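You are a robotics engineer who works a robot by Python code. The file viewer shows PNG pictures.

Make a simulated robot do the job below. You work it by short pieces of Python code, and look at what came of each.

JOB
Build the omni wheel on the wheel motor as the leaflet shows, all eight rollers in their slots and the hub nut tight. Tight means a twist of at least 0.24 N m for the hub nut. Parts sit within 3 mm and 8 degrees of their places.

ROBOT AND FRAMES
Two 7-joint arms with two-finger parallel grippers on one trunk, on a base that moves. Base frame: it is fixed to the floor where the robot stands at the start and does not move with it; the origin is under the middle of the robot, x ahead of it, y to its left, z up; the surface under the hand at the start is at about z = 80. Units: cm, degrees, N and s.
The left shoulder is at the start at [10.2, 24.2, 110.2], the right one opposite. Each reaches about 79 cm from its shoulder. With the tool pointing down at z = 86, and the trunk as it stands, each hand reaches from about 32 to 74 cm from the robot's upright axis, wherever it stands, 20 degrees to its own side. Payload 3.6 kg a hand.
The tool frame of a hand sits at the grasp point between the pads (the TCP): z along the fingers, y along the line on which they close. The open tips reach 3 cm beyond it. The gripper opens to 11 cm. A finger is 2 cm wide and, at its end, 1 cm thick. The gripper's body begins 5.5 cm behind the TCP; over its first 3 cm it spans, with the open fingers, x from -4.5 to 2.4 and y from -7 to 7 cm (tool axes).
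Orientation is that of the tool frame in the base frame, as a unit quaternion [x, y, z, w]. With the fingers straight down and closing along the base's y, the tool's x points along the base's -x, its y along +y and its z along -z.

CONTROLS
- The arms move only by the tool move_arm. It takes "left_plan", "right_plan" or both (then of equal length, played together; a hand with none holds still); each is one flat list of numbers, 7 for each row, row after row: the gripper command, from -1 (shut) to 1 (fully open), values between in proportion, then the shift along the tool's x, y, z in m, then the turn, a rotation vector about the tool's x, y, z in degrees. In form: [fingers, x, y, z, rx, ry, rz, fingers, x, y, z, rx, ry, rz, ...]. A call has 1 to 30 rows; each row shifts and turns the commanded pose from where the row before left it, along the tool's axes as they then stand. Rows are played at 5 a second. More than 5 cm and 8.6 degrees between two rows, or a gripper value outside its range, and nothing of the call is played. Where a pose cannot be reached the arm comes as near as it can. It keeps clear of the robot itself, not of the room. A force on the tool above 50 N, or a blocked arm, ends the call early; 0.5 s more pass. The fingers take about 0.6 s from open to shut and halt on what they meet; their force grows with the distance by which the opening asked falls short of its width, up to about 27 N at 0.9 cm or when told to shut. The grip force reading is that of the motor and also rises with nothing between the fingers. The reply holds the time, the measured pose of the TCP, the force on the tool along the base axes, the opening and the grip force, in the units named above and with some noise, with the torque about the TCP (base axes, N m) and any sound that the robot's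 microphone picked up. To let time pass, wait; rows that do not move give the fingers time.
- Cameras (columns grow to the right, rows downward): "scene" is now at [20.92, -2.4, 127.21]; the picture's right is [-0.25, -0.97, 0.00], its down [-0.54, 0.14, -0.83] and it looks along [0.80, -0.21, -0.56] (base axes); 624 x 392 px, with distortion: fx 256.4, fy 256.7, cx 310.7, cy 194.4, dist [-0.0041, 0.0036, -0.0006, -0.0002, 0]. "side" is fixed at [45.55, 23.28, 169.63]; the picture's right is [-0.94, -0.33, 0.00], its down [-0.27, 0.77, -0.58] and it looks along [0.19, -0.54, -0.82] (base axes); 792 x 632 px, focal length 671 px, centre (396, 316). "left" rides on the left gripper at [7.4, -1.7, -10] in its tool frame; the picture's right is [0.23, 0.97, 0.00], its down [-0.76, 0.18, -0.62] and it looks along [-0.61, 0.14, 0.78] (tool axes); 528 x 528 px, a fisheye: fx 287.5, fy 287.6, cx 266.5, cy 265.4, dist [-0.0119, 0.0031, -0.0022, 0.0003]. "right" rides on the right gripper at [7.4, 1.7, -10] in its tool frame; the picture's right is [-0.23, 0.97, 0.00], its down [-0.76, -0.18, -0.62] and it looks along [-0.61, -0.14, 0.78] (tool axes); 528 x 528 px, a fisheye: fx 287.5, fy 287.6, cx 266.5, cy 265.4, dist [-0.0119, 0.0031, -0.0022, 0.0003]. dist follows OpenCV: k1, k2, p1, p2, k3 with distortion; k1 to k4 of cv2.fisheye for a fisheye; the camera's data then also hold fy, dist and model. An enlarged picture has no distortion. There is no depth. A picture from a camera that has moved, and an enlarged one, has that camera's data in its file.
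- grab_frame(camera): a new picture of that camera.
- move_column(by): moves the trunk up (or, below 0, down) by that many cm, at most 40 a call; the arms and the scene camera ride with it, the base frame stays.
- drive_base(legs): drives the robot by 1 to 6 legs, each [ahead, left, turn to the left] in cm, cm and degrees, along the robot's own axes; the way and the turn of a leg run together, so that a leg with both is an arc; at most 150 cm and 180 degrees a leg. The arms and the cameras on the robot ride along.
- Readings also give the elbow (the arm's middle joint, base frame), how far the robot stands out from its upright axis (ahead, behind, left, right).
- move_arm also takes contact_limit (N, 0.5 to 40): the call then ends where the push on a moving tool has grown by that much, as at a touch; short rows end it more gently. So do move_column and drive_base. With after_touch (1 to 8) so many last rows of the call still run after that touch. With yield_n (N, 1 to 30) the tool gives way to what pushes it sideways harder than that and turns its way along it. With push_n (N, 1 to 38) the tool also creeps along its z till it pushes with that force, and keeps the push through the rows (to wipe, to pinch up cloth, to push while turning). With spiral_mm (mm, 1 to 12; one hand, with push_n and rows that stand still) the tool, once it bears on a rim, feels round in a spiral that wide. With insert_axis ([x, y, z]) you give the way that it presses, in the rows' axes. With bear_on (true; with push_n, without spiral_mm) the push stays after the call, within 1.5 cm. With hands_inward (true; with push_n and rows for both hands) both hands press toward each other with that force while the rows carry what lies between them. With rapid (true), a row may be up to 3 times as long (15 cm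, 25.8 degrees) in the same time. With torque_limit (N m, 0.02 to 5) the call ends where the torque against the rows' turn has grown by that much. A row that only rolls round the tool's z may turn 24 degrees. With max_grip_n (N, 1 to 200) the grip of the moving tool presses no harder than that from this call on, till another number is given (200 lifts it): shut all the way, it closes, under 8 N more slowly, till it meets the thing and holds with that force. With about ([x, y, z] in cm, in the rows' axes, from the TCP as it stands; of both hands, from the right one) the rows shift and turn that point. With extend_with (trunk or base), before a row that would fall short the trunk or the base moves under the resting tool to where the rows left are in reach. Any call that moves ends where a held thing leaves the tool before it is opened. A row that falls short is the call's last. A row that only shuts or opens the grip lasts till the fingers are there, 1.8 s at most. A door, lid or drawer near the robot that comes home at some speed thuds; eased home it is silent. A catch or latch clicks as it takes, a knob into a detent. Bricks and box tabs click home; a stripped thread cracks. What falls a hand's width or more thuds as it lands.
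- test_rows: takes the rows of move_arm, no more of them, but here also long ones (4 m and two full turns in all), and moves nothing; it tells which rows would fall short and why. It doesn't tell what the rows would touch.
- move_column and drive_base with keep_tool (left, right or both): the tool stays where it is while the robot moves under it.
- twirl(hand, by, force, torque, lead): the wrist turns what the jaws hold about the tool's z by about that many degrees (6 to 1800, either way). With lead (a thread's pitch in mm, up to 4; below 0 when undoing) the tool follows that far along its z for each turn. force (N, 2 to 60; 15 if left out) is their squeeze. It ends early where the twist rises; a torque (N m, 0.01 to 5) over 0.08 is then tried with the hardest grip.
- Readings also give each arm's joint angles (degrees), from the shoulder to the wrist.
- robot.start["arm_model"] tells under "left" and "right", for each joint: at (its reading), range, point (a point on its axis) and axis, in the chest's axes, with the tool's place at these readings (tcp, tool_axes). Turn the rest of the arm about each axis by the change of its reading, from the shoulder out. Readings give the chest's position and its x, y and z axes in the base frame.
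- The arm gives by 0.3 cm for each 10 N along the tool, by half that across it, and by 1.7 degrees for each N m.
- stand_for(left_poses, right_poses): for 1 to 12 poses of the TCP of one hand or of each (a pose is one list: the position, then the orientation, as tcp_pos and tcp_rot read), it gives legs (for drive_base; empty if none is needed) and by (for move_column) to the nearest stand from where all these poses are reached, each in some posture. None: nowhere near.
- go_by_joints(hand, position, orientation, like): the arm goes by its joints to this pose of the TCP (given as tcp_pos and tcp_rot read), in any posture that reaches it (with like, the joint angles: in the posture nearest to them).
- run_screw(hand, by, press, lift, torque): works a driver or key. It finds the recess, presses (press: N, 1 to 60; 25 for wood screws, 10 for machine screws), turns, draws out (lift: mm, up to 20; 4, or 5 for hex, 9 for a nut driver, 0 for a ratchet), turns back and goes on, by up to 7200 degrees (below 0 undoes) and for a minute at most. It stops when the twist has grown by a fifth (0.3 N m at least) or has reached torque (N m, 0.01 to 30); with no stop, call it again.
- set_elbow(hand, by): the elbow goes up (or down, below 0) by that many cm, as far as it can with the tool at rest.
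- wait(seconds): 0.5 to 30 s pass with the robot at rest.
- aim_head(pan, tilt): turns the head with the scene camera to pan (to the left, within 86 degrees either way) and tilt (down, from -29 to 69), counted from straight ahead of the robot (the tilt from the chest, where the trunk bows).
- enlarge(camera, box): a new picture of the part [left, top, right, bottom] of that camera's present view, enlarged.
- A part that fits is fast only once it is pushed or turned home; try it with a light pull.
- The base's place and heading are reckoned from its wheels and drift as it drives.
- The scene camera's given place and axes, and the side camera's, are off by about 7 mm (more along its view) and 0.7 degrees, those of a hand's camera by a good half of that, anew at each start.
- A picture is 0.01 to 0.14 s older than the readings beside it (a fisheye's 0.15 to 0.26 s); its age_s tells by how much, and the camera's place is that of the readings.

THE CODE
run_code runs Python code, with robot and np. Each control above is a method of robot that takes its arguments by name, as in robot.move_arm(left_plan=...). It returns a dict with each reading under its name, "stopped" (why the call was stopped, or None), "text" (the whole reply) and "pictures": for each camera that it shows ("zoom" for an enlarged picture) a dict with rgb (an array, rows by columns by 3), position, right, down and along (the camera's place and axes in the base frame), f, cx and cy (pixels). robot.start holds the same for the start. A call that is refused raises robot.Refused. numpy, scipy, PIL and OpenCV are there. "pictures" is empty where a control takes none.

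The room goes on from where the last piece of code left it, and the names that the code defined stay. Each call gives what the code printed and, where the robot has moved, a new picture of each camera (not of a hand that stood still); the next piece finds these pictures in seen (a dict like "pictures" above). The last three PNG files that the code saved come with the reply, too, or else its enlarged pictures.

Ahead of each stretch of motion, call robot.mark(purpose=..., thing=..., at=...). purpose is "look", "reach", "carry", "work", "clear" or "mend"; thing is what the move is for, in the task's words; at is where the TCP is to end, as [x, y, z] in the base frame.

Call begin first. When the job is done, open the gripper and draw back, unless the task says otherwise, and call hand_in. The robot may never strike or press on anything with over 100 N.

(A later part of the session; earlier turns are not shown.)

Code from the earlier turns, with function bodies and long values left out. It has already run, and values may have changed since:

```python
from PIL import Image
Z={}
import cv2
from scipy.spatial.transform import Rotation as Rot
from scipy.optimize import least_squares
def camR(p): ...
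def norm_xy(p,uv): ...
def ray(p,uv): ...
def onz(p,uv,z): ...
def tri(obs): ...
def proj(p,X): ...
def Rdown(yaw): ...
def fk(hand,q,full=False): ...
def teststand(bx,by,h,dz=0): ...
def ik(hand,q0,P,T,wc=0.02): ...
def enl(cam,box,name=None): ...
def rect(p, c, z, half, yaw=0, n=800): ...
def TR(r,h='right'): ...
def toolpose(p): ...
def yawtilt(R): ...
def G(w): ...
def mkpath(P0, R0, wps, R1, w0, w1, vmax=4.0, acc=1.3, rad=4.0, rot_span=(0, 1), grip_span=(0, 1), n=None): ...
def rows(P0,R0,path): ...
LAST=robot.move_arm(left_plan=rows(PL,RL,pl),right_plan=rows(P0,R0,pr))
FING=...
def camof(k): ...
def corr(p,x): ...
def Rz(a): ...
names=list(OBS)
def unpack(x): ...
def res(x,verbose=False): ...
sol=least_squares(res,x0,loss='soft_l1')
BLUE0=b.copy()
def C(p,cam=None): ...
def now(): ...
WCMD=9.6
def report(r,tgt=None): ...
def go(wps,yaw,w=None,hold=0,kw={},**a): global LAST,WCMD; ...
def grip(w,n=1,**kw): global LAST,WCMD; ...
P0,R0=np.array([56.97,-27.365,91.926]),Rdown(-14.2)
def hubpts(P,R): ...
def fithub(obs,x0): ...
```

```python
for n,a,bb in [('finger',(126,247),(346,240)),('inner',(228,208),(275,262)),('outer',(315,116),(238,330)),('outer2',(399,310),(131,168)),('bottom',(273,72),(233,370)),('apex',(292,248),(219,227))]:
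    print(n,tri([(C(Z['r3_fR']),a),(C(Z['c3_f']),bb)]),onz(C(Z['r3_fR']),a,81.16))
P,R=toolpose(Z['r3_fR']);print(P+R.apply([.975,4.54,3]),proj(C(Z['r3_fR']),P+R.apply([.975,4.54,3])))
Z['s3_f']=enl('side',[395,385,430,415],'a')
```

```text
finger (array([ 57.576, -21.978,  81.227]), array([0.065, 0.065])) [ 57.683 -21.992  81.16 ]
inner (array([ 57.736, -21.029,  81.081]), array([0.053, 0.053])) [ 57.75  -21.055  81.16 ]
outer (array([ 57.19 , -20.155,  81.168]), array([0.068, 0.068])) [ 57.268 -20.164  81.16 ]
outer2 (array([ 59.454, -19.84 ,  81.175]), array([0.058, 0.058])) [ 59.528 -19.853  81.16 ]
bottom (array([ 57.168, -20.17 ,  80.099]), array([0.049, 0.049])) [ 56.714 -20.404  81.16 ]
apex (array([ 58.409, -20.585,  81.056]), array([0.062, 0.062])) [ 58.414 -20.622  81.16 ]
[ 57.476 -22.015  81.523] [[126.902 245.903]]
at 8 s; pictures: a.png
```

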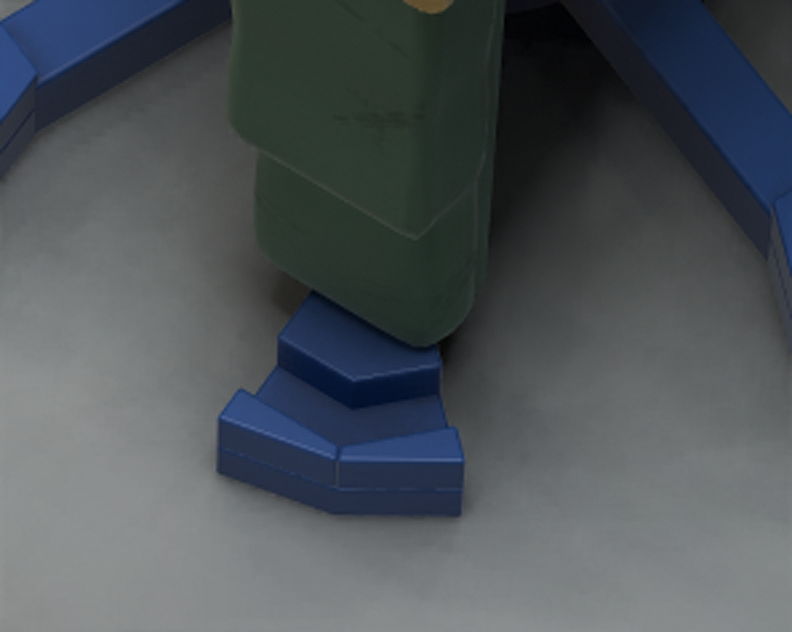

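```python
FING+=[('r3_fL',9.05,-1,(310,200),(392,368)),('r3_fR',9.05,1,(126,246),(133,436))]
R3={5:(491,250),6:(464,187),7:(369,114),8:(279,97),9:(147,131),10:(84,183),11:(47,279),14:(140,439),16:(254,358),18:(287,317),19:(294,351)}
def res2(x,verbose=False):
    global FING
    F=FING;FING=[]
    try:o=list(res(x[:-5],verbose))
    finally:FING=F
    Cc,od,b,fw,Pt=unpack(x[:-5]);d=x[-5]
    for k,w,s,a,bb in FING:
        P,R=toolpose(Z[k]);e=proj(corr(Z[k],Cc['right']),P+R.apply([[fw,s*(w/2+d),3],[-fw,s*(w/2+d),3]]))-[a,bb];o+=list(e.ravel()/2.0)
        if verbose:print(k,e.ravel())
    X=hubpts(np.r_[x[-4:-2],b[2]],Rot.from_euler('z',x[-2],degrees=True))
    e=(proj(corr(Z['r3_blue'],Cc['right']),X[list(R3)])-np.array(list(R3.values()))).ravel();o+=list(e/1.5)
    if verbose:print('r3',e.std())
    o+=[(84.52-3-b[2]-x[-1])/.04,x[-1]/.03]
    return np.array(o)
sol2=least_squares(res2,np.r_[sol.x,0.1,59.3,-27.1,-14.6,0],loss='soft_l1');res2(sol2.x,True)
CAL,od,b,fw,Pt=unpack(sol2.x[:-5]);print(CAL,od,b,fw,sol2.x[-5:])
for n in names:print(n,Pt[n])
print(fithub([(Z['r3_blue'],R3)],[59,-27,81.2,-14.5,0,0])[0])
```

```text
PNL r2_motor [1.571 2.441]
sqNR r2_motor [-1.816 -2.139]
sqNLb s_motor [-1.508  2.096]
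r2_blue 0.47595437519790734 1.2578501726906666
s_blue 0.8270056731061938 2.289330891783038
r1_blue 0.9645467352569689 2.857451610182977
c1_blue 1.0860457012331513 3.797749634535478
r1_fL [-0.844 -0.308  0.97   2.212]
r1_fR [ 1.058  0.464  0.016 -0.842]
r2_fL [ 0.715 -0.822  2.734  0.857]
r2_fR [-1.758  1.214 -1.881 -2.338]
r3_fL [-1.854 -0.132 -0.53   1.142]
r3_fR [ 0.907  0.089  0.476 -6.626]
r3 0.5378313111547395
{'right': array([-0.134, -0.09 , -0.269, -0.096,  0.547,  0.145]), 'side': array([ 0.614,  0.311, -0.638, -0.151, -0.03 ,  0.095]), 'scene': array([-0.557,  0.841, -0.483,  0.748, -0.171,  0.005])} [-0.276  0.057 -0.042] [ 56.959 -26.715  81.499 -14.463   7.1     1.705] 1.0017407659498314 [  0.135  59.18  -27.081 -14.626   0.008]
PNL [ 54.477 -46.532  81.341]
PFL [ 66.09  -49.453  81.349]
PNR [ 51.683 -58.128  81.201]
PFR [ 63.171 -60.93   81.387]
stud [ 58.868 -53.867  91.825]
bA [ 57.468 -27.594  81.551]
bB [ 56.078 -27.248  81.502]
bC [ 56.427 -25.832  81.53 ]
bD [ 57.832 -26.2    81.527]
sqNL [ 58.386 -53.072  90.145]
sqNR [ 58.053 -54.235  90.189]
sqFL [ 59.624 -53.364  90.149]
sqNLb [ 58.361 -53.027  87.48 ]
[ 59.17  -27.079  81.522 -14.594   0.033   0.21 ]
at 8 s; pictures: none, as the robot has not moved
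```

```python
BLUE0=b.copy()
robot.mark(purpose='mend',thing='blue wheel hub',at=[59.17,-27.08,85.4])
Pc=np.array([57.14,-26.82,83.4]);Rc=Rdown(-14.5)
path=mkpath(Pc,Rc,[[57.14,-26.82,85.4],[59.17,-27.08,85.4]],Rdown(-14.6),9,9,vmax=0.8,acc=0.6,rad=0.6)
LAST=robot.move_arm(right_plan=rows(Pc,Rc,path));report(LAST,np.array([59.17,-27.08,85.4]))
```

```text
t 9.6 stop None | P [ 59.325 -27.052  85.442] yaw/tilt [-14.598  -0.174  -0.027] | tcp [59.34, -27.13, 85.46] F [-0.3, -0.1, 0.0] T [0.02, 0.0, 0.02] w 9.1 gf 0.0 q [93.6, 51.0, -90.9, 126.6, 113.2, -105.1, 115.6]
   err [0.155 0.028 0.042]
    ["right joints allow a turn about the tool's z of: [60.0, -310.0]"]
at 10 s; pictures: scene, right, side
```

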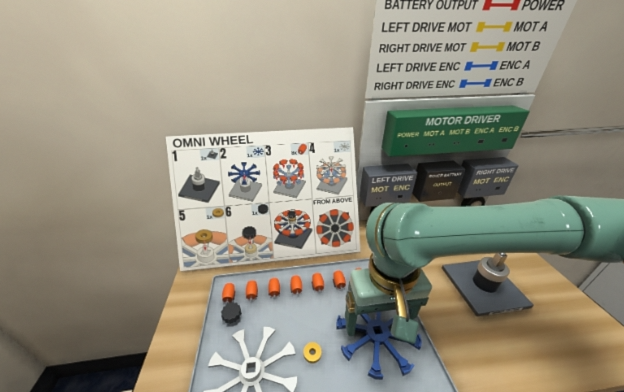

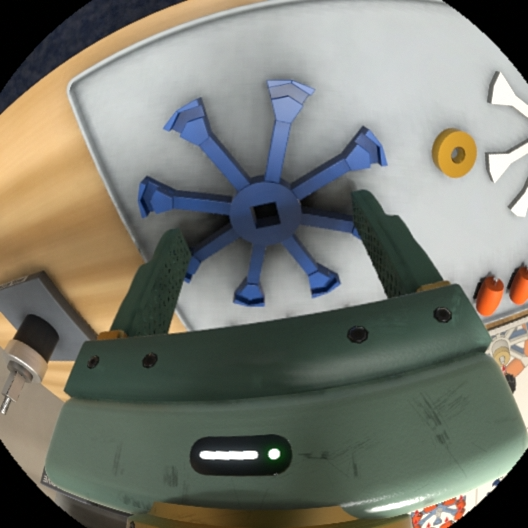

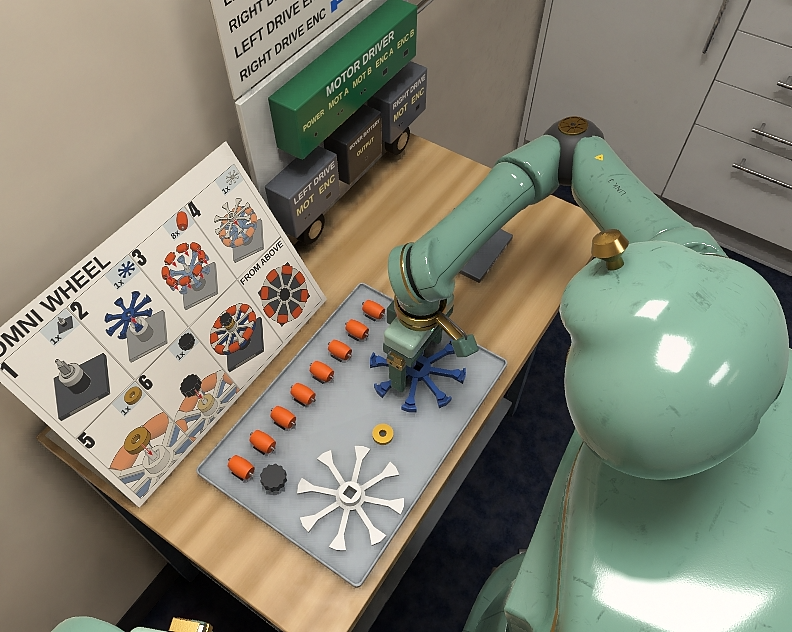

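```python
from scipy.ndimage import map_coordinates,gaussian_filter,gaussian_filter1d
def prism(poly,z0,z1):
    poly=np.array(poly,float);return np.vstack([np.c_[poly,np.full(len(poly),z0)],np.c_[poly,np.full(len(poly),z1)]])
def circ(r,n=48): a=np.arange(n)*2*np.pi/n;return np.c_[r*np.cos(a),r*np.sin(a)]
T22=np.tan(np.radians(22.5))
def blue_model(s):
    # origin: top of the outer wall. s: ro,t,h,rap,sw,rs
    ro,t,h,rap,sw,hs=s
    M=Rz(-22.5)[:2,:2]
    def a(r,tt): return M@[r,tt]
    def m(p): return [p[0],-p[1]]
    r0=(t+sw/np.cos(np.radians(22.5)))/T22
    base=[a(r0,t),a(ro,t),[rap,0],m(a(ro,t)),m(a(r0,t))]
    inner=[a(r0,t),a(6.12,t),a(6.12,6.12*T22),m(a(6.12,t)),m(a(r0,t))]
    w1=[a(6.7,t),a(ro,t),[rap,0],a(6.7,6.7*T22)]
    one=[prism([[1.8,sw],[5.2,sw],[5.2,-sw],[1.8,-sw]],-h,-hs),prism(base,-h,-.57),prism(inner,-.57,0),prism(w1,-.57,0),prism([m(p) for p in w1],-.57,0)]
    out=[prism(circ(2.0),-h,0)]
    for k in range(8):
        R=Rz(22.5+45*k);out+=[v@R.T for v in one]
    return out
BS=np.array([7.1,1.705,1.08,7.4,0.4,0.15])
def f_blue(im): im=im.astype(float);return (im[...,2]-im[...,0])/(im.sum(2)/3+25)
def f_orange(im): im=im.astype(float);return (im[...,0]-1.35*im[...,1])/(im.sum(2)/3+25)
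def f_green(im):
    im=gaussian_filter(im.astype(float),(1,1,0));return ((im[...,1]-np.maximum(im[...,0],im[...,2]))/(im.sum(2)/3+10)>0.035)&(im.sum(2)<330)
def pose6(x): return np.array(x[:3]),Rot.from_euler('zyx',x[3:6],degrees=True).as_matrix()
def silpts(q,pieces,step=5):
    H,W=q['rgb'].shape[:2];hull=[];mask=np.zeros((H*2,W*2),np.uint8)
    for V in pieces:
        if (((V-q['position'])@q['along'])<1).any(): hull.append(None);continue
        uv=proj(q,V);idx=cv2.convexHull(uv.astype(np.float32),returnPoints=False).ravel();hull.append((uv,idx))
        cv2.fillConvexPoly(mask,np.round((uv[idx]*2-.5)*16).astype(np.int32),1,shift=4)
    out=[];off=0
    for k,V in enumerate(pieces):
        if hull[k] is not None:
            uv,idx=hull[k];c=uv[idx].mean(0)
            for i,j in zip(idx,np.roll(idx,-1)):
                d=uv[j]-uv[i];L=np.linalg.norm(d)
                if L<1.5: continue
                nn=np.array([d[1],-d[0]])/L
                if nn@(uv[i]-c)<0: nn=-nn
                m=max(1,int(L/step))
                for t in (np.arange(m)+.5)/m:
                    p=uv[i]+t*d
                    if not(8<p[0]<W-8 and 8<p[1]<H-8): continue
                    if any(mask[int((p[1]+nn[1]*e)*2),int((p[0]+nn[0]*e)*2)] for e in (1.3,4)): continue
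                    out.append((off+i,off+j,t,*p,*nn))
        off+=len(V)
    return np.array(out).reshape(-1,7)
def silfit(views,model,x0,free,feat,occ=None,rng=(14,7,4,3),thr=0.03,prior=None,save=None,verbose=True,Cf=None):
    # x = [pose6, shape...]
    x=np.array(x0,float);free=list(free);qs=[(Cf or C)(p) for p in views]
    F=[gaussian_filter(feat(p['rgb']),0.8) for p in views];O=[(occ or f_green)(p['rgb']).astype(float) for p in views]
    def world(x):
        P,R=pose6(x);return [V@R.T+P for V in model(x[6:])]
    for r_ in rng:
        data=[];pcs=world(x)
        for q,f,o in zip(qs,F,O):
            s=silpts(q,pcs);e=np.arange(-r_-2,r_+2.01,.25)
            xy=s[:,None,3:5]+s[:,None,5:7]*e[None,:,None]-.5
            v=map_coordinates(f,[xy[...,1],xy[...,0]],order=1,mode='nearest');oo=map_coordinates(o,[xy[...,1],xy[...,0]],order=0,mode='nearest')
            g=-gaussian_filter1d(v,2,axis=1,order=1)*4;g[:,:8]=0;g[:,-8:]=0;k=g.argmax(1)
            ok=(g.max(1)>thr)&(oo.sum(1)<10)&(k>8)&(k<len(e)-9)
            s=s[ok];data.append((s,s[:,3:5]+s[:,5:7]*e[k[ok]][:,None]))
        def fun(y):
            xx=x.copy();xx[free]=y;V=np.vstack(world(xx));o=[]
            for q,(s,m) in zip(qs,data):
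                uv=proj(q,V);p=uv[s[:,0].astype(int)]*(1-s[:,2:3])+uv[s[:,1].astype(int)]*s[:,2:3]
                o.append(((p-m)*s[:,5:7]).sum(1))
            if prior:o.append([(xx[i]-v)/sg for i,(v,sg) in prior.items()])
            return np.concatenate(o)
        so=least_squares(fun,x[free],loss='cauchy',f_scale=max(.7,r_/4));x[free]=so.x
    if verbose:print('n',[len(d[0]) for d in data],'med',np.median(np.abs(so.fun)).round(2),'x',x)
    if save:
        ims=[]
        for q,(s,m) in zip(qs,data):
            im=q['rgb'].copy()
            for p in silpts(q,world(x),3):im[int(p[4]),int(p[3])]=(255,255,0)
            for p in m:im[int(p[1]),int(p[0])]=(255,0,255)
            ims.append(np.pad(im,((0,max(v['rgb'].shape[0] for v in qs)-im.shape[0]),(0,0),(0,0))))
        Image.fromarray(np.hstack(ims)).save(save+'.png')
    return x
Z['r4_blue']=enl('right',[130,70,395,315])
xb=silfit([Z['r2_blue'],Z['r1_blue'],Z['s_blue'],Z['c1_blue']],blue_model,[*BLUE0[:4],0,0,*BS],[0,1,2,3,6,7,8,9,10,11],f_blue,prior={6:(7.1,.001)},rng=(4,3,3))
BS=xb[6:]
xb=silfit([Z['r4_blue']],blue_model,[59.17,-27.08,81.5,-14.6,0,0,*BS],range(6),f_blue,save='a')
```

```text
n [564, 476, 804, 492] med 0.49 x [ 56.963 -26.705  81.499 -14.401   0.      0.      7.111   1.696   1.082   7.446   0.382   0.167]
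n [527] med 0.27 x [ 59.263 -27.035  81.553 -14.46   -0.172  -0.001   7.111   1.696   1.082   7.446   0.382   0.167]
at 10 s; pictures: a.png
```

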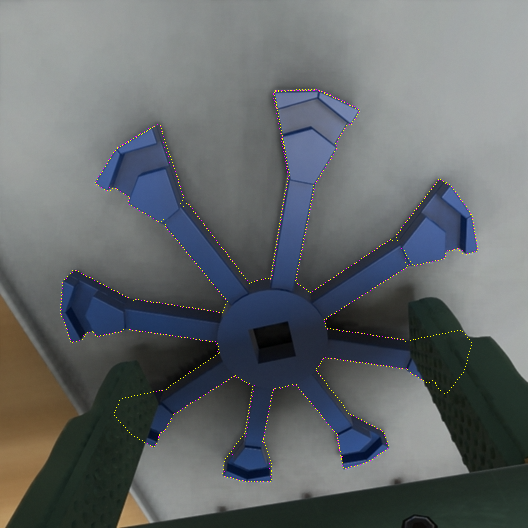

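```python
robot.mark(purpose='reach',thing='blue wheel hub',at=[59.26,-27.04,83.7])
r=go([[59.26,-27.035,83.7]],-14.46,w=8.6,vmax=0.5,acc=0.6,kw=dict(contact_limit=5))
if r['stopped'] is None and abs(r['right_contact_force'][2])<3:
    grip(0,1,max_grip_n=15)
    Z['r5_blue']=enl('right',[115,70,410,330])
    xb=silfit([Z['r5_blue']],blue_model,xb,range(6),f_blue,save='a')
    P,R=toolpose(Z['r5_blue']);print('in tool',R.inv().apply(xb[:3]-P))
```

```text
t 11.1 stop None | P [ 59.124 -27.075  83.746] yaw/tilt [-14.69   -0.031  -0.041] | tcp [59.07, -27.04, 83.65] F [-0.6, 0.9, -0.3] T [-0.01, -0.01, 0.01] w 8.49 gf 0.0 q [91.0, 50.8, -91.5, 126.2, 109.6, -103.6, 114.8]
   err [-0.136 -0.04   0.046]
    ["right joints allow a turn about the tool's z of: [60.0, -310.0]"]
t 16.3 stop None | P [ 59.214 -26.961  83.688] yaw/tilt [-14.676   0.145  -0.082] | tcp [59.13, -27.13, 83.75] F [0.5, 0.2, -2.0] T [0.07, -0.03, -0.02] w 6.83 gf 13.1 q [91.1, 50.7, -91.5, 125.9, 109.8, -103.6, 114.8]
    ['right_mean force: [-0.08, -0.01, -1.18]', "right joints allow a turn about the tool's z of: [60.0, -310.0]"]
n [463] med 0.28 x [ 59.154 -26.934  81.571 -14.571  -0.102  -0.066   7.111   1.696   1.082   7.446   0.382   0.167]
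in tool [0.061 0.015 2.117]
at 17 s; pictures: scene, right, side, a.png
```

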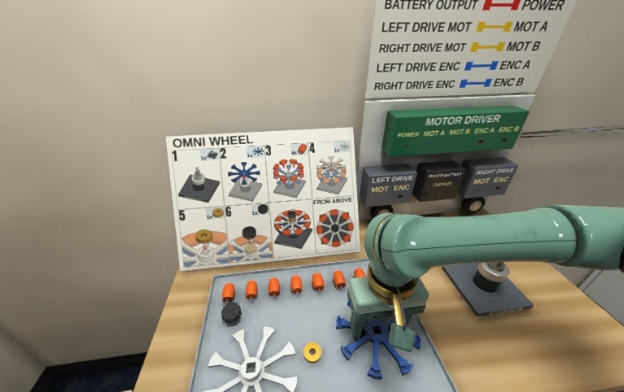

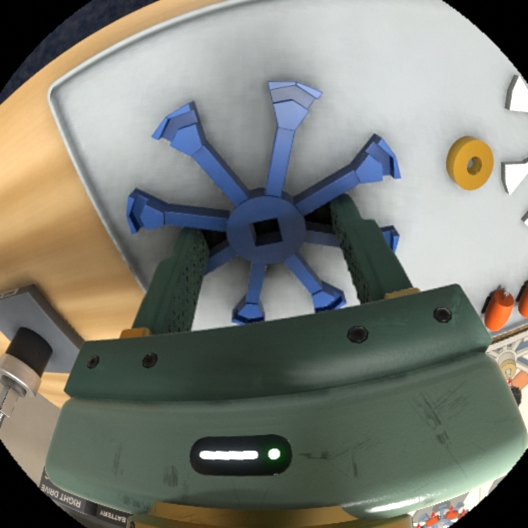

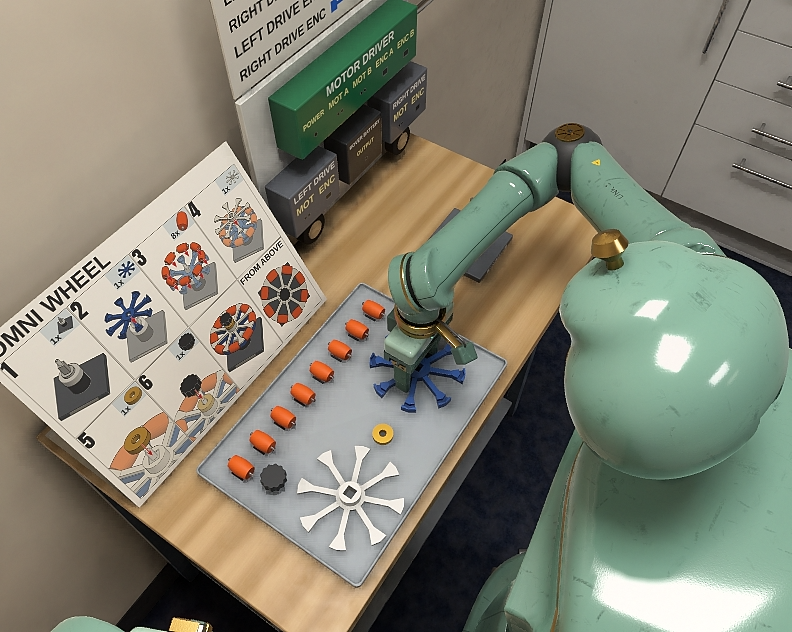

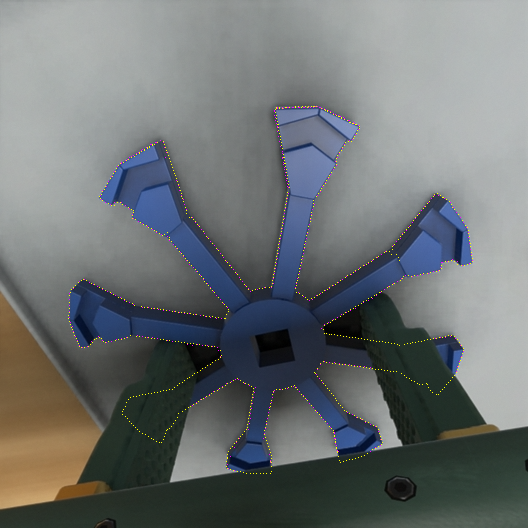

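```python
robot.mark(purpose='carry',thing='blue wheel hub',at=[58.87,-53.85,90.7])
P,R=now()
r=go([[P[0],P[1],98.5],[58.87,-53.85,98.5],[58.87,-53.85,96.5]],-14.3,vmax=3.2,acc=0.55,rad=7)
Z['r6_blue']=enl('right',[115,70,410,330])
P,R=toolpose(Z['r6_blue'])
xb=silfit([Z['r6_blue']],blue_model,[*(P+R.apply([.06,.015,2.12])),-14.3,0,0,*BS],range(6),f_blue,save='a')
print('in tool',R.inv().apply(xb[:3]-P))
Z['r6_m']=enl('right',[215,130,325,270],'b')
```

```text
t 20.8 stop None | P [ 58.783 -54.052  96.329] yaw/tilt [-13.96    0.112   0.294] | tcp [58.99, -53.99, 96.33] F [0.7, 0.6, -1.9] T [0.03, -0.07, 0.0] w 6.82 gf 15.8 q [106.8, 81.4, -84.4, 104.0, 135.2, -122.3, 71.1]
   err [-0.087 -0.202 -0.171]
    ["right joints allow a turn about the tool's z of: [100.0, -250.0]"]
n [488] med 0.51 x [ 58.724 -54.004  94.2   -13.875  -0.081   0.652   7.111   1.696   1.082   7.446   0.382   0.167]
in tool [0.06  0.011 2.129]
at 21 s; pictures: scene, right, side, a.png, b.png
```

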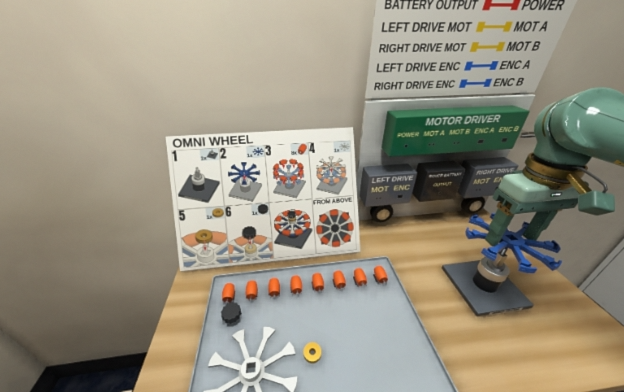

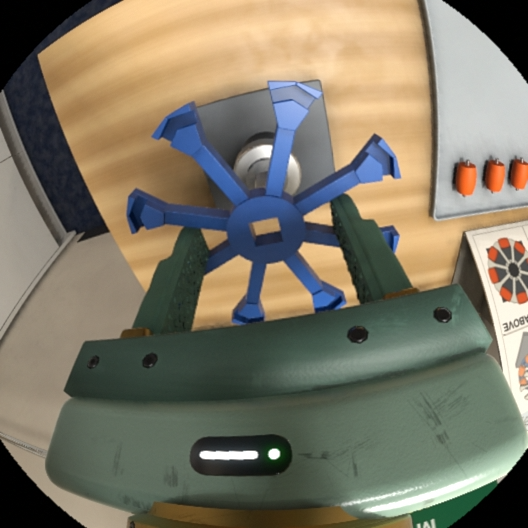

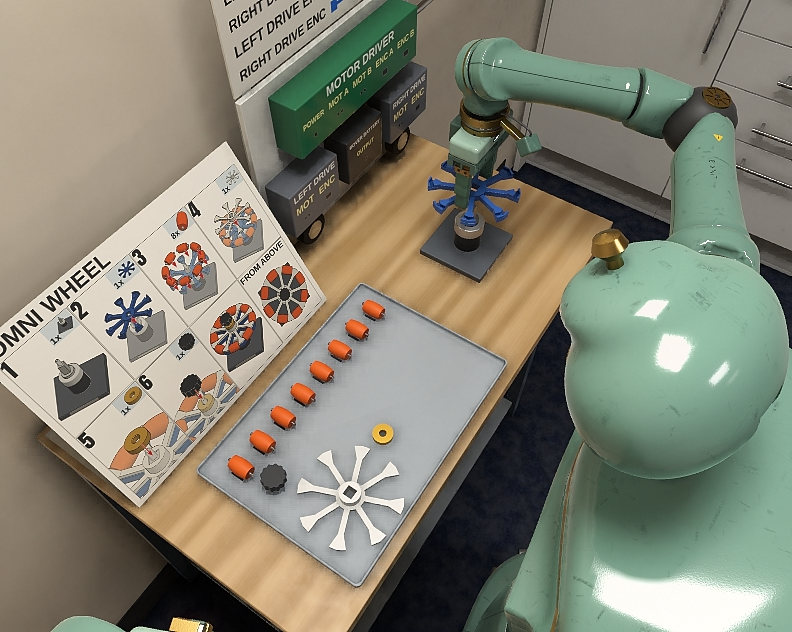

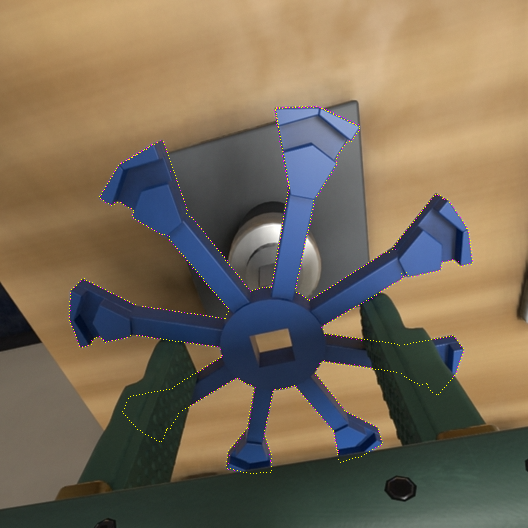

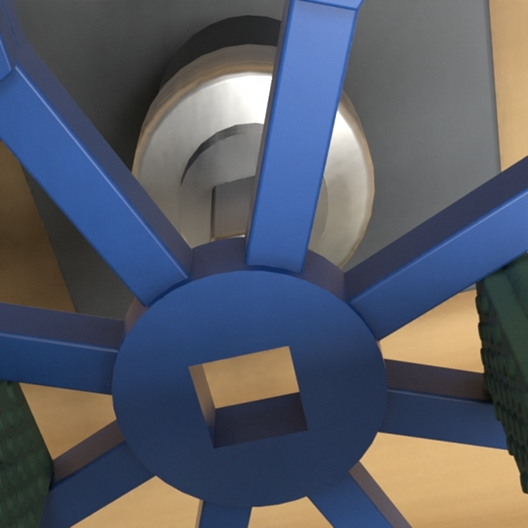

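```python
def motor_lines(c,yaw):
    L=[]
    for r_,z in [(2.5,86.8),(1.5,87.48),(.33,91.8),(2.2,81.3)]:
        a=circ(r_);L.append(np.c_[a+c,np.full(48,z)])
    sq=np.array([Rz(yaw)@[a*.65,b_*.65,0] for a,b_ in[(1,1),(1,-1),(-1,-1),(-1,1)]])+[*c,0]
    L+=[sq+[0,0,87.48],sq+[0,0,90.17]]+[np.array([s+[0,0,87.48],s+[0,0,90.17]]) for s in sq]
    L.append(np.array([Rz(yaw)@[a*6,b_*6,0] for a,b_ in[(1,1),(1,-1),(-1,-1),(-1,1)]])+[*c,81.32])
    return L
def overlay(p,L,col=(255,255,0),sc=1):
    im=cv2.resize(p['rgb'],None,fx=sc,fy=sc,interpolation=cv2.INTER_CUBIC);q=C(p)
    for l in L: cv2.polylines(im,[np.round((proj(q,l)*sc-.5)*16).astype(np.int32)],True,col,1,cv2.LINE_AA,shift=4)
    return im
def sv(im,n):Image.fromarray(im).save(n+'.png')
MC=np.array([58.86,-53.82])
sv(overlay(Z['r6_m'],motor_lines(MC,-14.2),sc=2),'a')
Z['c6']=enl('scene',[462,212,565,292]);Z['s6']=enl('side',[420,155,530,255])
for k,n in (('c6','b'),('s6','c')):
    silfit([Z[k]],blue_model,xb,[0,1,3],f_blue)
    sv(overlay(Z[k],motor_lines(MC,-14.2),sc=1.5),n)
silfit([Z['c6'],Z['s6']],blue_model,xb,[0,1,2,3],f_blue)
```

```text
n [392] med 0.52 x [ 58.922 -54.126  94.2   -14.02   -0.081   0.652   7.111   1.696   1.082   7.446   0.382   0.167]
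n [578] med 0.51 x [ 58.907 -54.065  94.2   -13.994  -0.081   0.652   7.111   1.696   1.082   7.446   0.382   0.167]
n [391, 583] med 0.54 x [ 58.882 -53.962  94.306 -14.015  -0.081   0.652   7.111   1.696   1.082   7.446   0.382   0.167]
at 23 s; pictures: a.png, b.png, c.png
```

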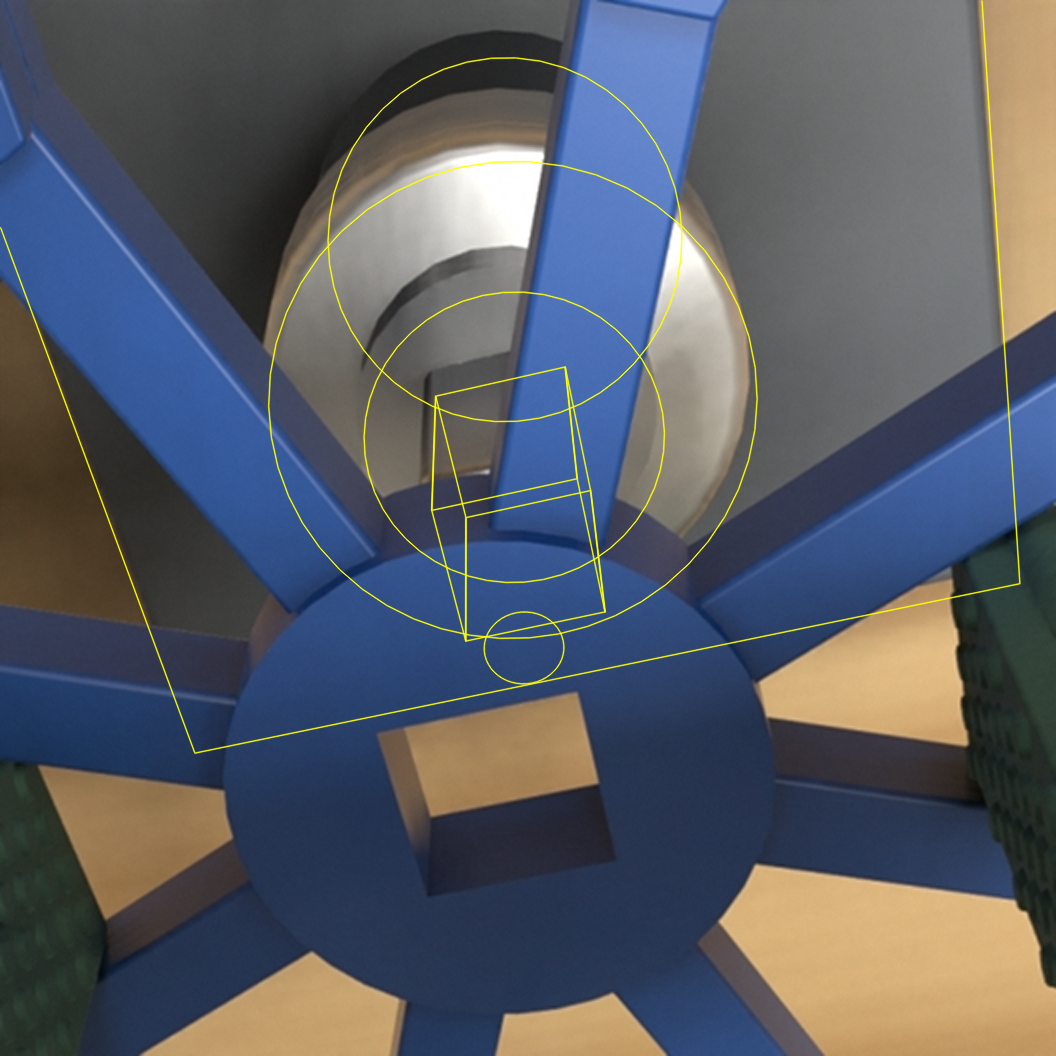

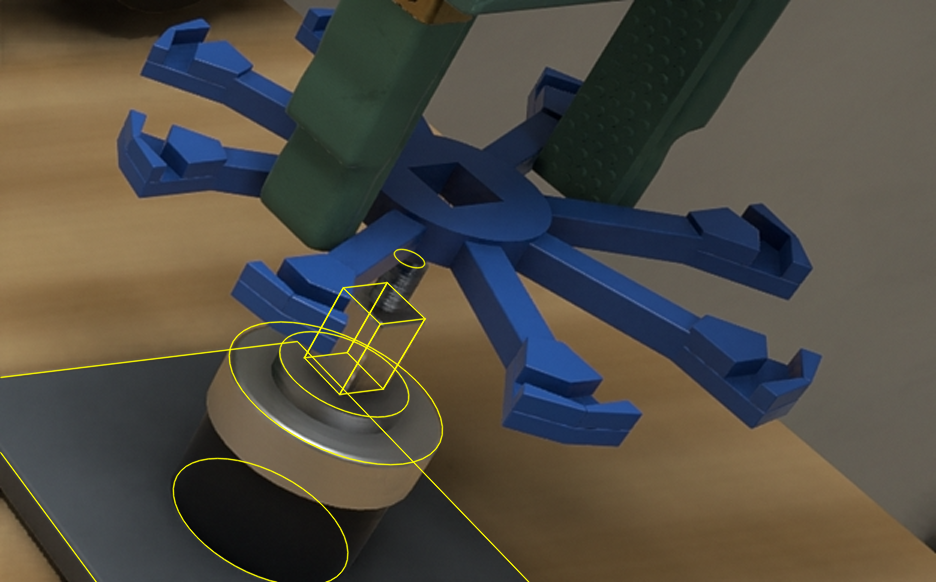

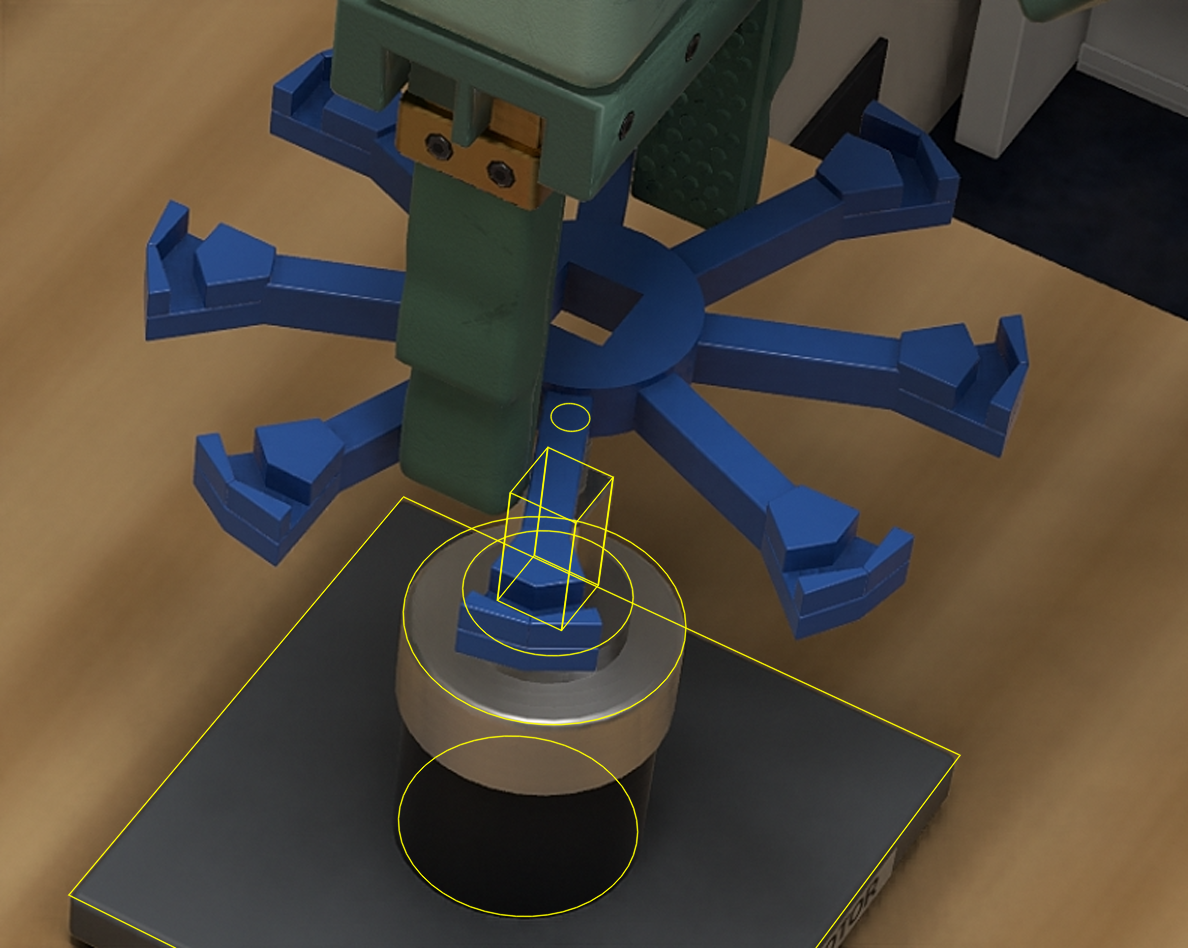

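```python
for i in range(4):
    P,R=now();print(P,yawtilt(R))
Z['r6_m']=enl('right',[215,130,325,270]);print(toolpose(Z['r6_m'])[0])
sv(overlay(Z['r6_m'],motor_lines(MC,-14.2),sc=2),'a')
Z['c6']=enl('scene',[462,212,565,292]);Z['s6']=enl('side',[420,155,530,255])
silfit([Z['c6'],Z['s6']],blue_model,xb,[0,1,2,3],f_blue)
```

```text
[ 58.781 -54.039  96.337] [-13.968   0.122   0.313]
[ 58.781 -54.039  96.337] [-13.968   0.122   0.313]
[ 58.781 -54.039  96.337] [-13.965   0.122   0.313]
[ 58.781 -54.039  96.337] [-13.965   0.122   0.313]
[ 58.781 -54.039  96.337]
n [389, 582] med 0.54 x [ 58.882 -53.964  94.304 -14.007  -0.081   0.652   7.111   1.696   1.082   7.446   0.382   0.167]
at 26 s; pictures: a.png
```

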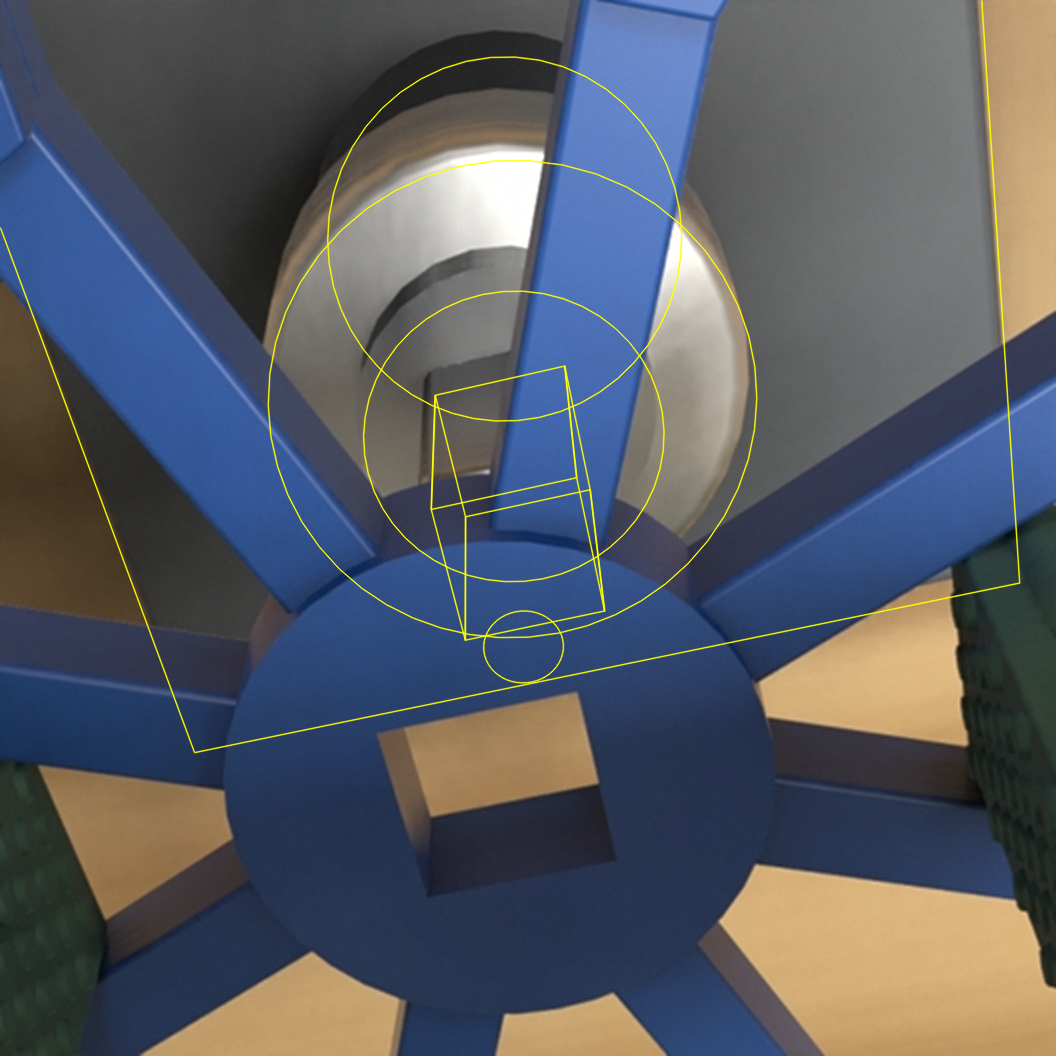

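```python
def rel(d,rot=(0,0,0),w=None,n=None,step=0.35,hold=0,**kw):
    # shift (base axes, cm) and turn (rotvec, base axes, deg) in equal rows
    global LAST,WCMD
    P0,R0=now();w=WCMD if w is None else w;d=np.array(d,float)
    n=n or max(1,int(np.ceil(np.linalg.norm(d)/step)))
    path=[(P0+d*k/n,Rot.from_rotvec(np.array(rot)*k/n,degrees=True)*R0,WCMD+(w-WCMD)*k/n) for k in range(1,n+1)];path+=[path[-1]]*hold
    LAST=robot.move_arm(right_plan=rows(P0,R0,path),**kw);WCMD=w;report(LAST,P0+d);return LAST
rel([-0.04,0.17,-2.75],rot=(-0.4,0,-0.25),contact_limit=4)
Z['r7_blue']=enl('right',[115,70,410,330]);Z['r7_m']=enl('right',[222,180,312,270],'a')
Z['c7']=enl('scene',[462,215,565,295],'b');Z['s7']=enl('side',[420,160,530,260],'c')
P,R=toolpose(Z['r7_blue'])
xb=silfit([Z['r7_blue']],blue_model,[*(P+R.apply([.06,.015,2.12])),-14.3,0,0,*BS],range(6),f_blue)
silfit([Z['c7'],Z['s7']],blue_model,xb,[0,1,2,3,4,5],f_blue)
```

```text
t 30.7 stop None | P [ 58.692 -53.905  93.774] yaw/tilt [-14.646  -0.347   0.104] | tcp [58.71, -53.92, 93.6] F [-0.1, -0.6, -2.1] T [0.0, -0.01, 0.03] w 6.82 gf 15.7 q [103.0, 82.4, -85.1, 105.8, 129.4, -115.3, 68.1]
   err [-0.049 -0.036  0.187]
    ["right joints allow a turn about the tool's z of: [100.0, -240.0]"]
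n [487] med 0.49 x [ 58.65  -53.873  91.633 -14.556  -0.495   0.403   7.111   1.696   1.082   7.446   0.382   0.167]
n [406, 564] med 0.48 x [ 58.711 -53.826  91.522 -14.458  -0.639   0.054   7.111   1.696   1.082   7.446   0.382   0.167]
at 31 s; pictures: scene, right, side, a.png, b.png, c.png
```

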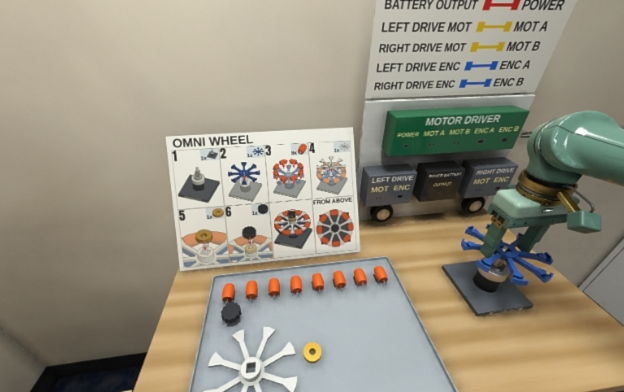

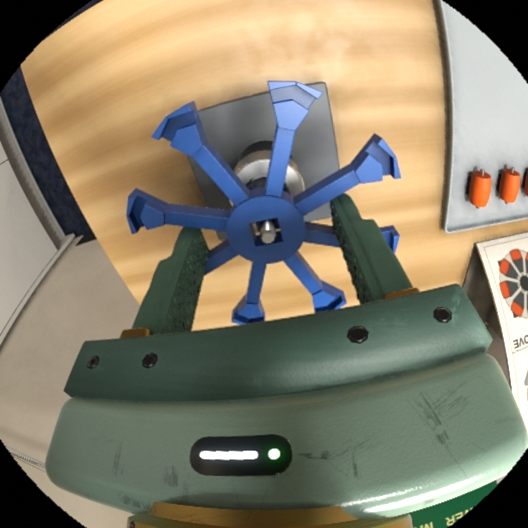

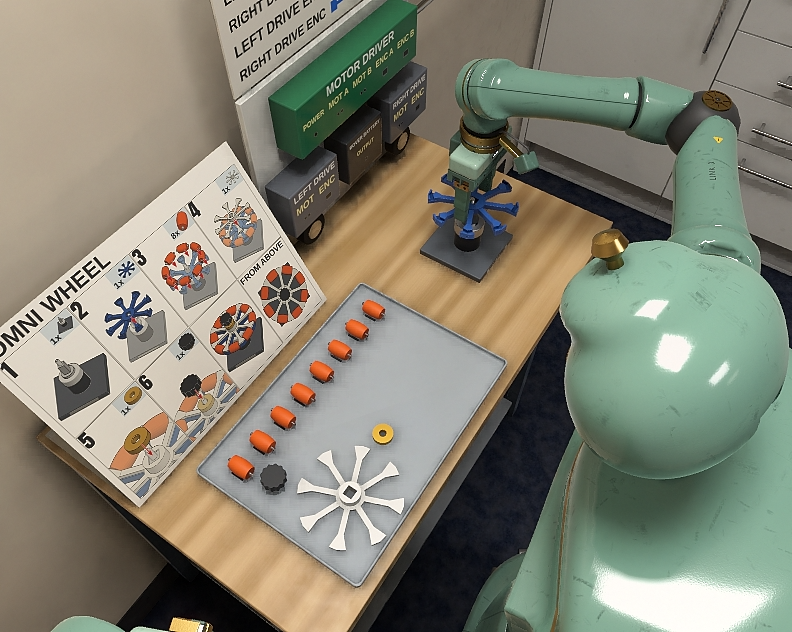

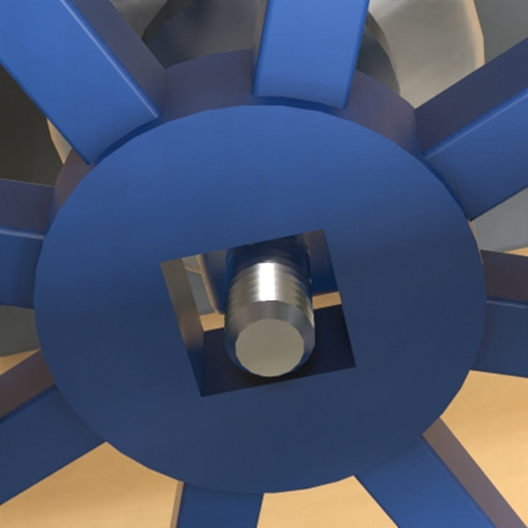

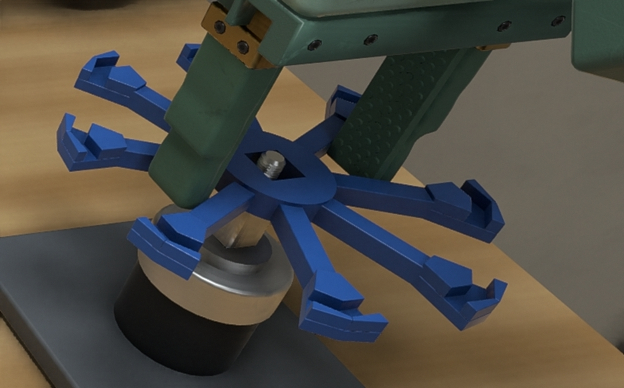

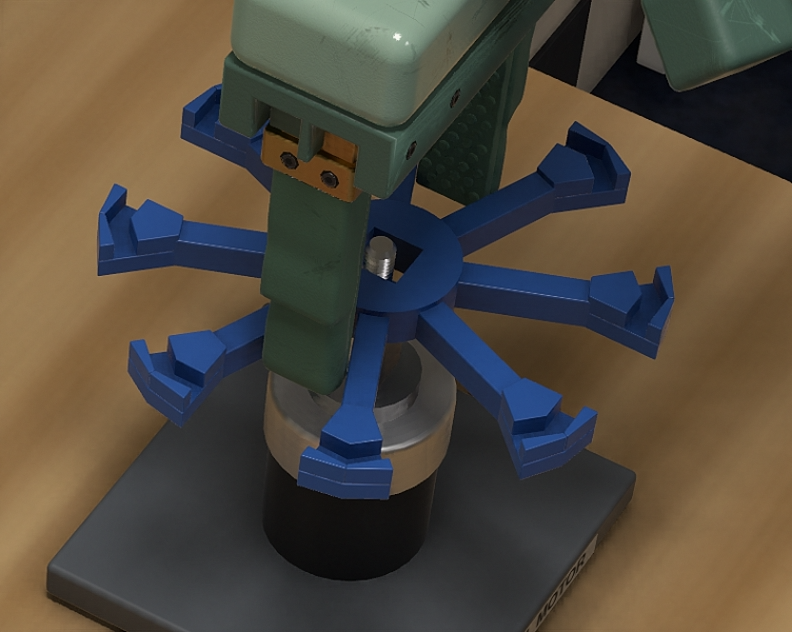

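```python
xf=silfit([Z['c7'],Z['s7']],blue_model,xb,[0,1,2,3,4,5],f_blue)
q=C(Z['r7_m']);q['position']=q['position']+xf[:3]-xb[:3]
X,e=tri([(q,(270,348)),(C(Z['c7']),(274,160)),(C(Z['s7']),(381,245))]);print(X,e,X-xf[:3])
hc=np.array([onz(q,u,xf[2]) for u in [(160,262),(325,229),(356,366),(203,396)]]);print(hc,hc.mean(0),onz(q,(270,348),X[2]))
print([onz(q,u,90.15) for u in [(216,315),(338,291)]],[onz(q,u,xf[2]-1.08) for u in [(203,331),(342,304)]])
```

```text
n [406, 564] med 0.48 x [ 58.711 -53.826  91.522 -14.458  -0.639   0.054   7.111   1.696   1.082   7.446   0.382   0.167]
[ 58.845 -53.835  91.796] [0.047 0.072 0.038] [ 0.134 -0.009  0.274]
[[ 57.82  -54.346  91.522]
 [ 58.2   -52.936  91.522]
 [ 59.604 -53.308  91.522]
 [ 59.241 -54.701  91.522]] [ 58.716 -53.823  91.522] [ 58.898 -53.832  91.796]
[array([ 59.283, -54.6  ,  90.15 ]), array([ 59.601, -53.412,  90.15 ])] [array([ 59.223, -54.709,  90.442]), array([ 59.582, -53.377,  90.442])]
at 31 s; pictures: none, as the robot has not moved
```

```python
def steps(L,**kw):
    # L: list of (shift base cm, rotvec base deg or None, width or None)
    global LAST,WCMD
    P0,R0=now();P,R=P0.copy(),R0;path=[]
    for s in L:
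        d,ro,w=(list(s)+[None,None])[:3]
        P=P+np.array(d,float)
        if ro is not None:R=Rot.from_rotvec(ro,degrees=True)*R
        if w is not None:WCMD=w
        path.append((P,R,WCMD))
    LAST=robot.move_arm(right_plan=rows(P0,R0,path),**kw);report(LAST,P);return LAST
steps([([.08,0,-.04],[0,.25,.1])]*2+[([0,0,-.15],)]*4+[([0,0,-.26],)]*10,contact_limit=4)
Z['r8_blue']=enl('right',[115,70,410,330]);Z['r8_m']=enl('right',[212,180,322,310],'a')
Z['c8']=enl('scene',[452,225,555,305],'b');Z['s8']=enl('side',[415,170,525,270])
P,R=toolpose(Z['r8_blue'])
xb=silfit([Z['r8_blue']],blue_model,[*(P+R.apply([.06,.015,2.12])),-14.3,0,0,*BS],range(6),f_blue)
xf=silfit([Z['c8'],Z['s8']],blue_model,xb,[0,1,2,3,4,5],f_blue)
```

```text
t 37.4 stop stopped in row 16 (right hand): the force on the tool changed by as much as was asked; the commanded pose now lies on the row's line, as far along as the tool got | P [ 58.87  -53.818  90.757] yaw/tilt [-14.027   0.334  -0.098] | tcp [58.9, -53.9, 90.65] F [-2.2, 0.4, 2.4] T [0.04, 0.02, 0.02] w 6.81 gf 15.8 q [98.9, 81.8, -86.1, 105.2, 124.5, -109.6, 64.6]
   err [0.013 0.087 0.265]
    ["right joints allow a turn about the tool's z of: [110.0, -240.0]", "stopped in row 16 (right hand): the force on the tool changed by as much as was asked; the commanded pose now lies on the row's line, as far along as the tool got"]
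n [480] med 0.48 x [ 58.81  -53.798  88.637 -13.932   0.172   0.269   7.111   1.696   1.082   7.446   0.382   0.167]
n [375, 547] med 0.48 x [ 58.865 -53.808  88.533 -14.003   0.055  -0.111   7.111   1.696   1.082   7.446   0.382   0.167]
at 38 s; pictures: scene, right, side, a.png, b.png
```

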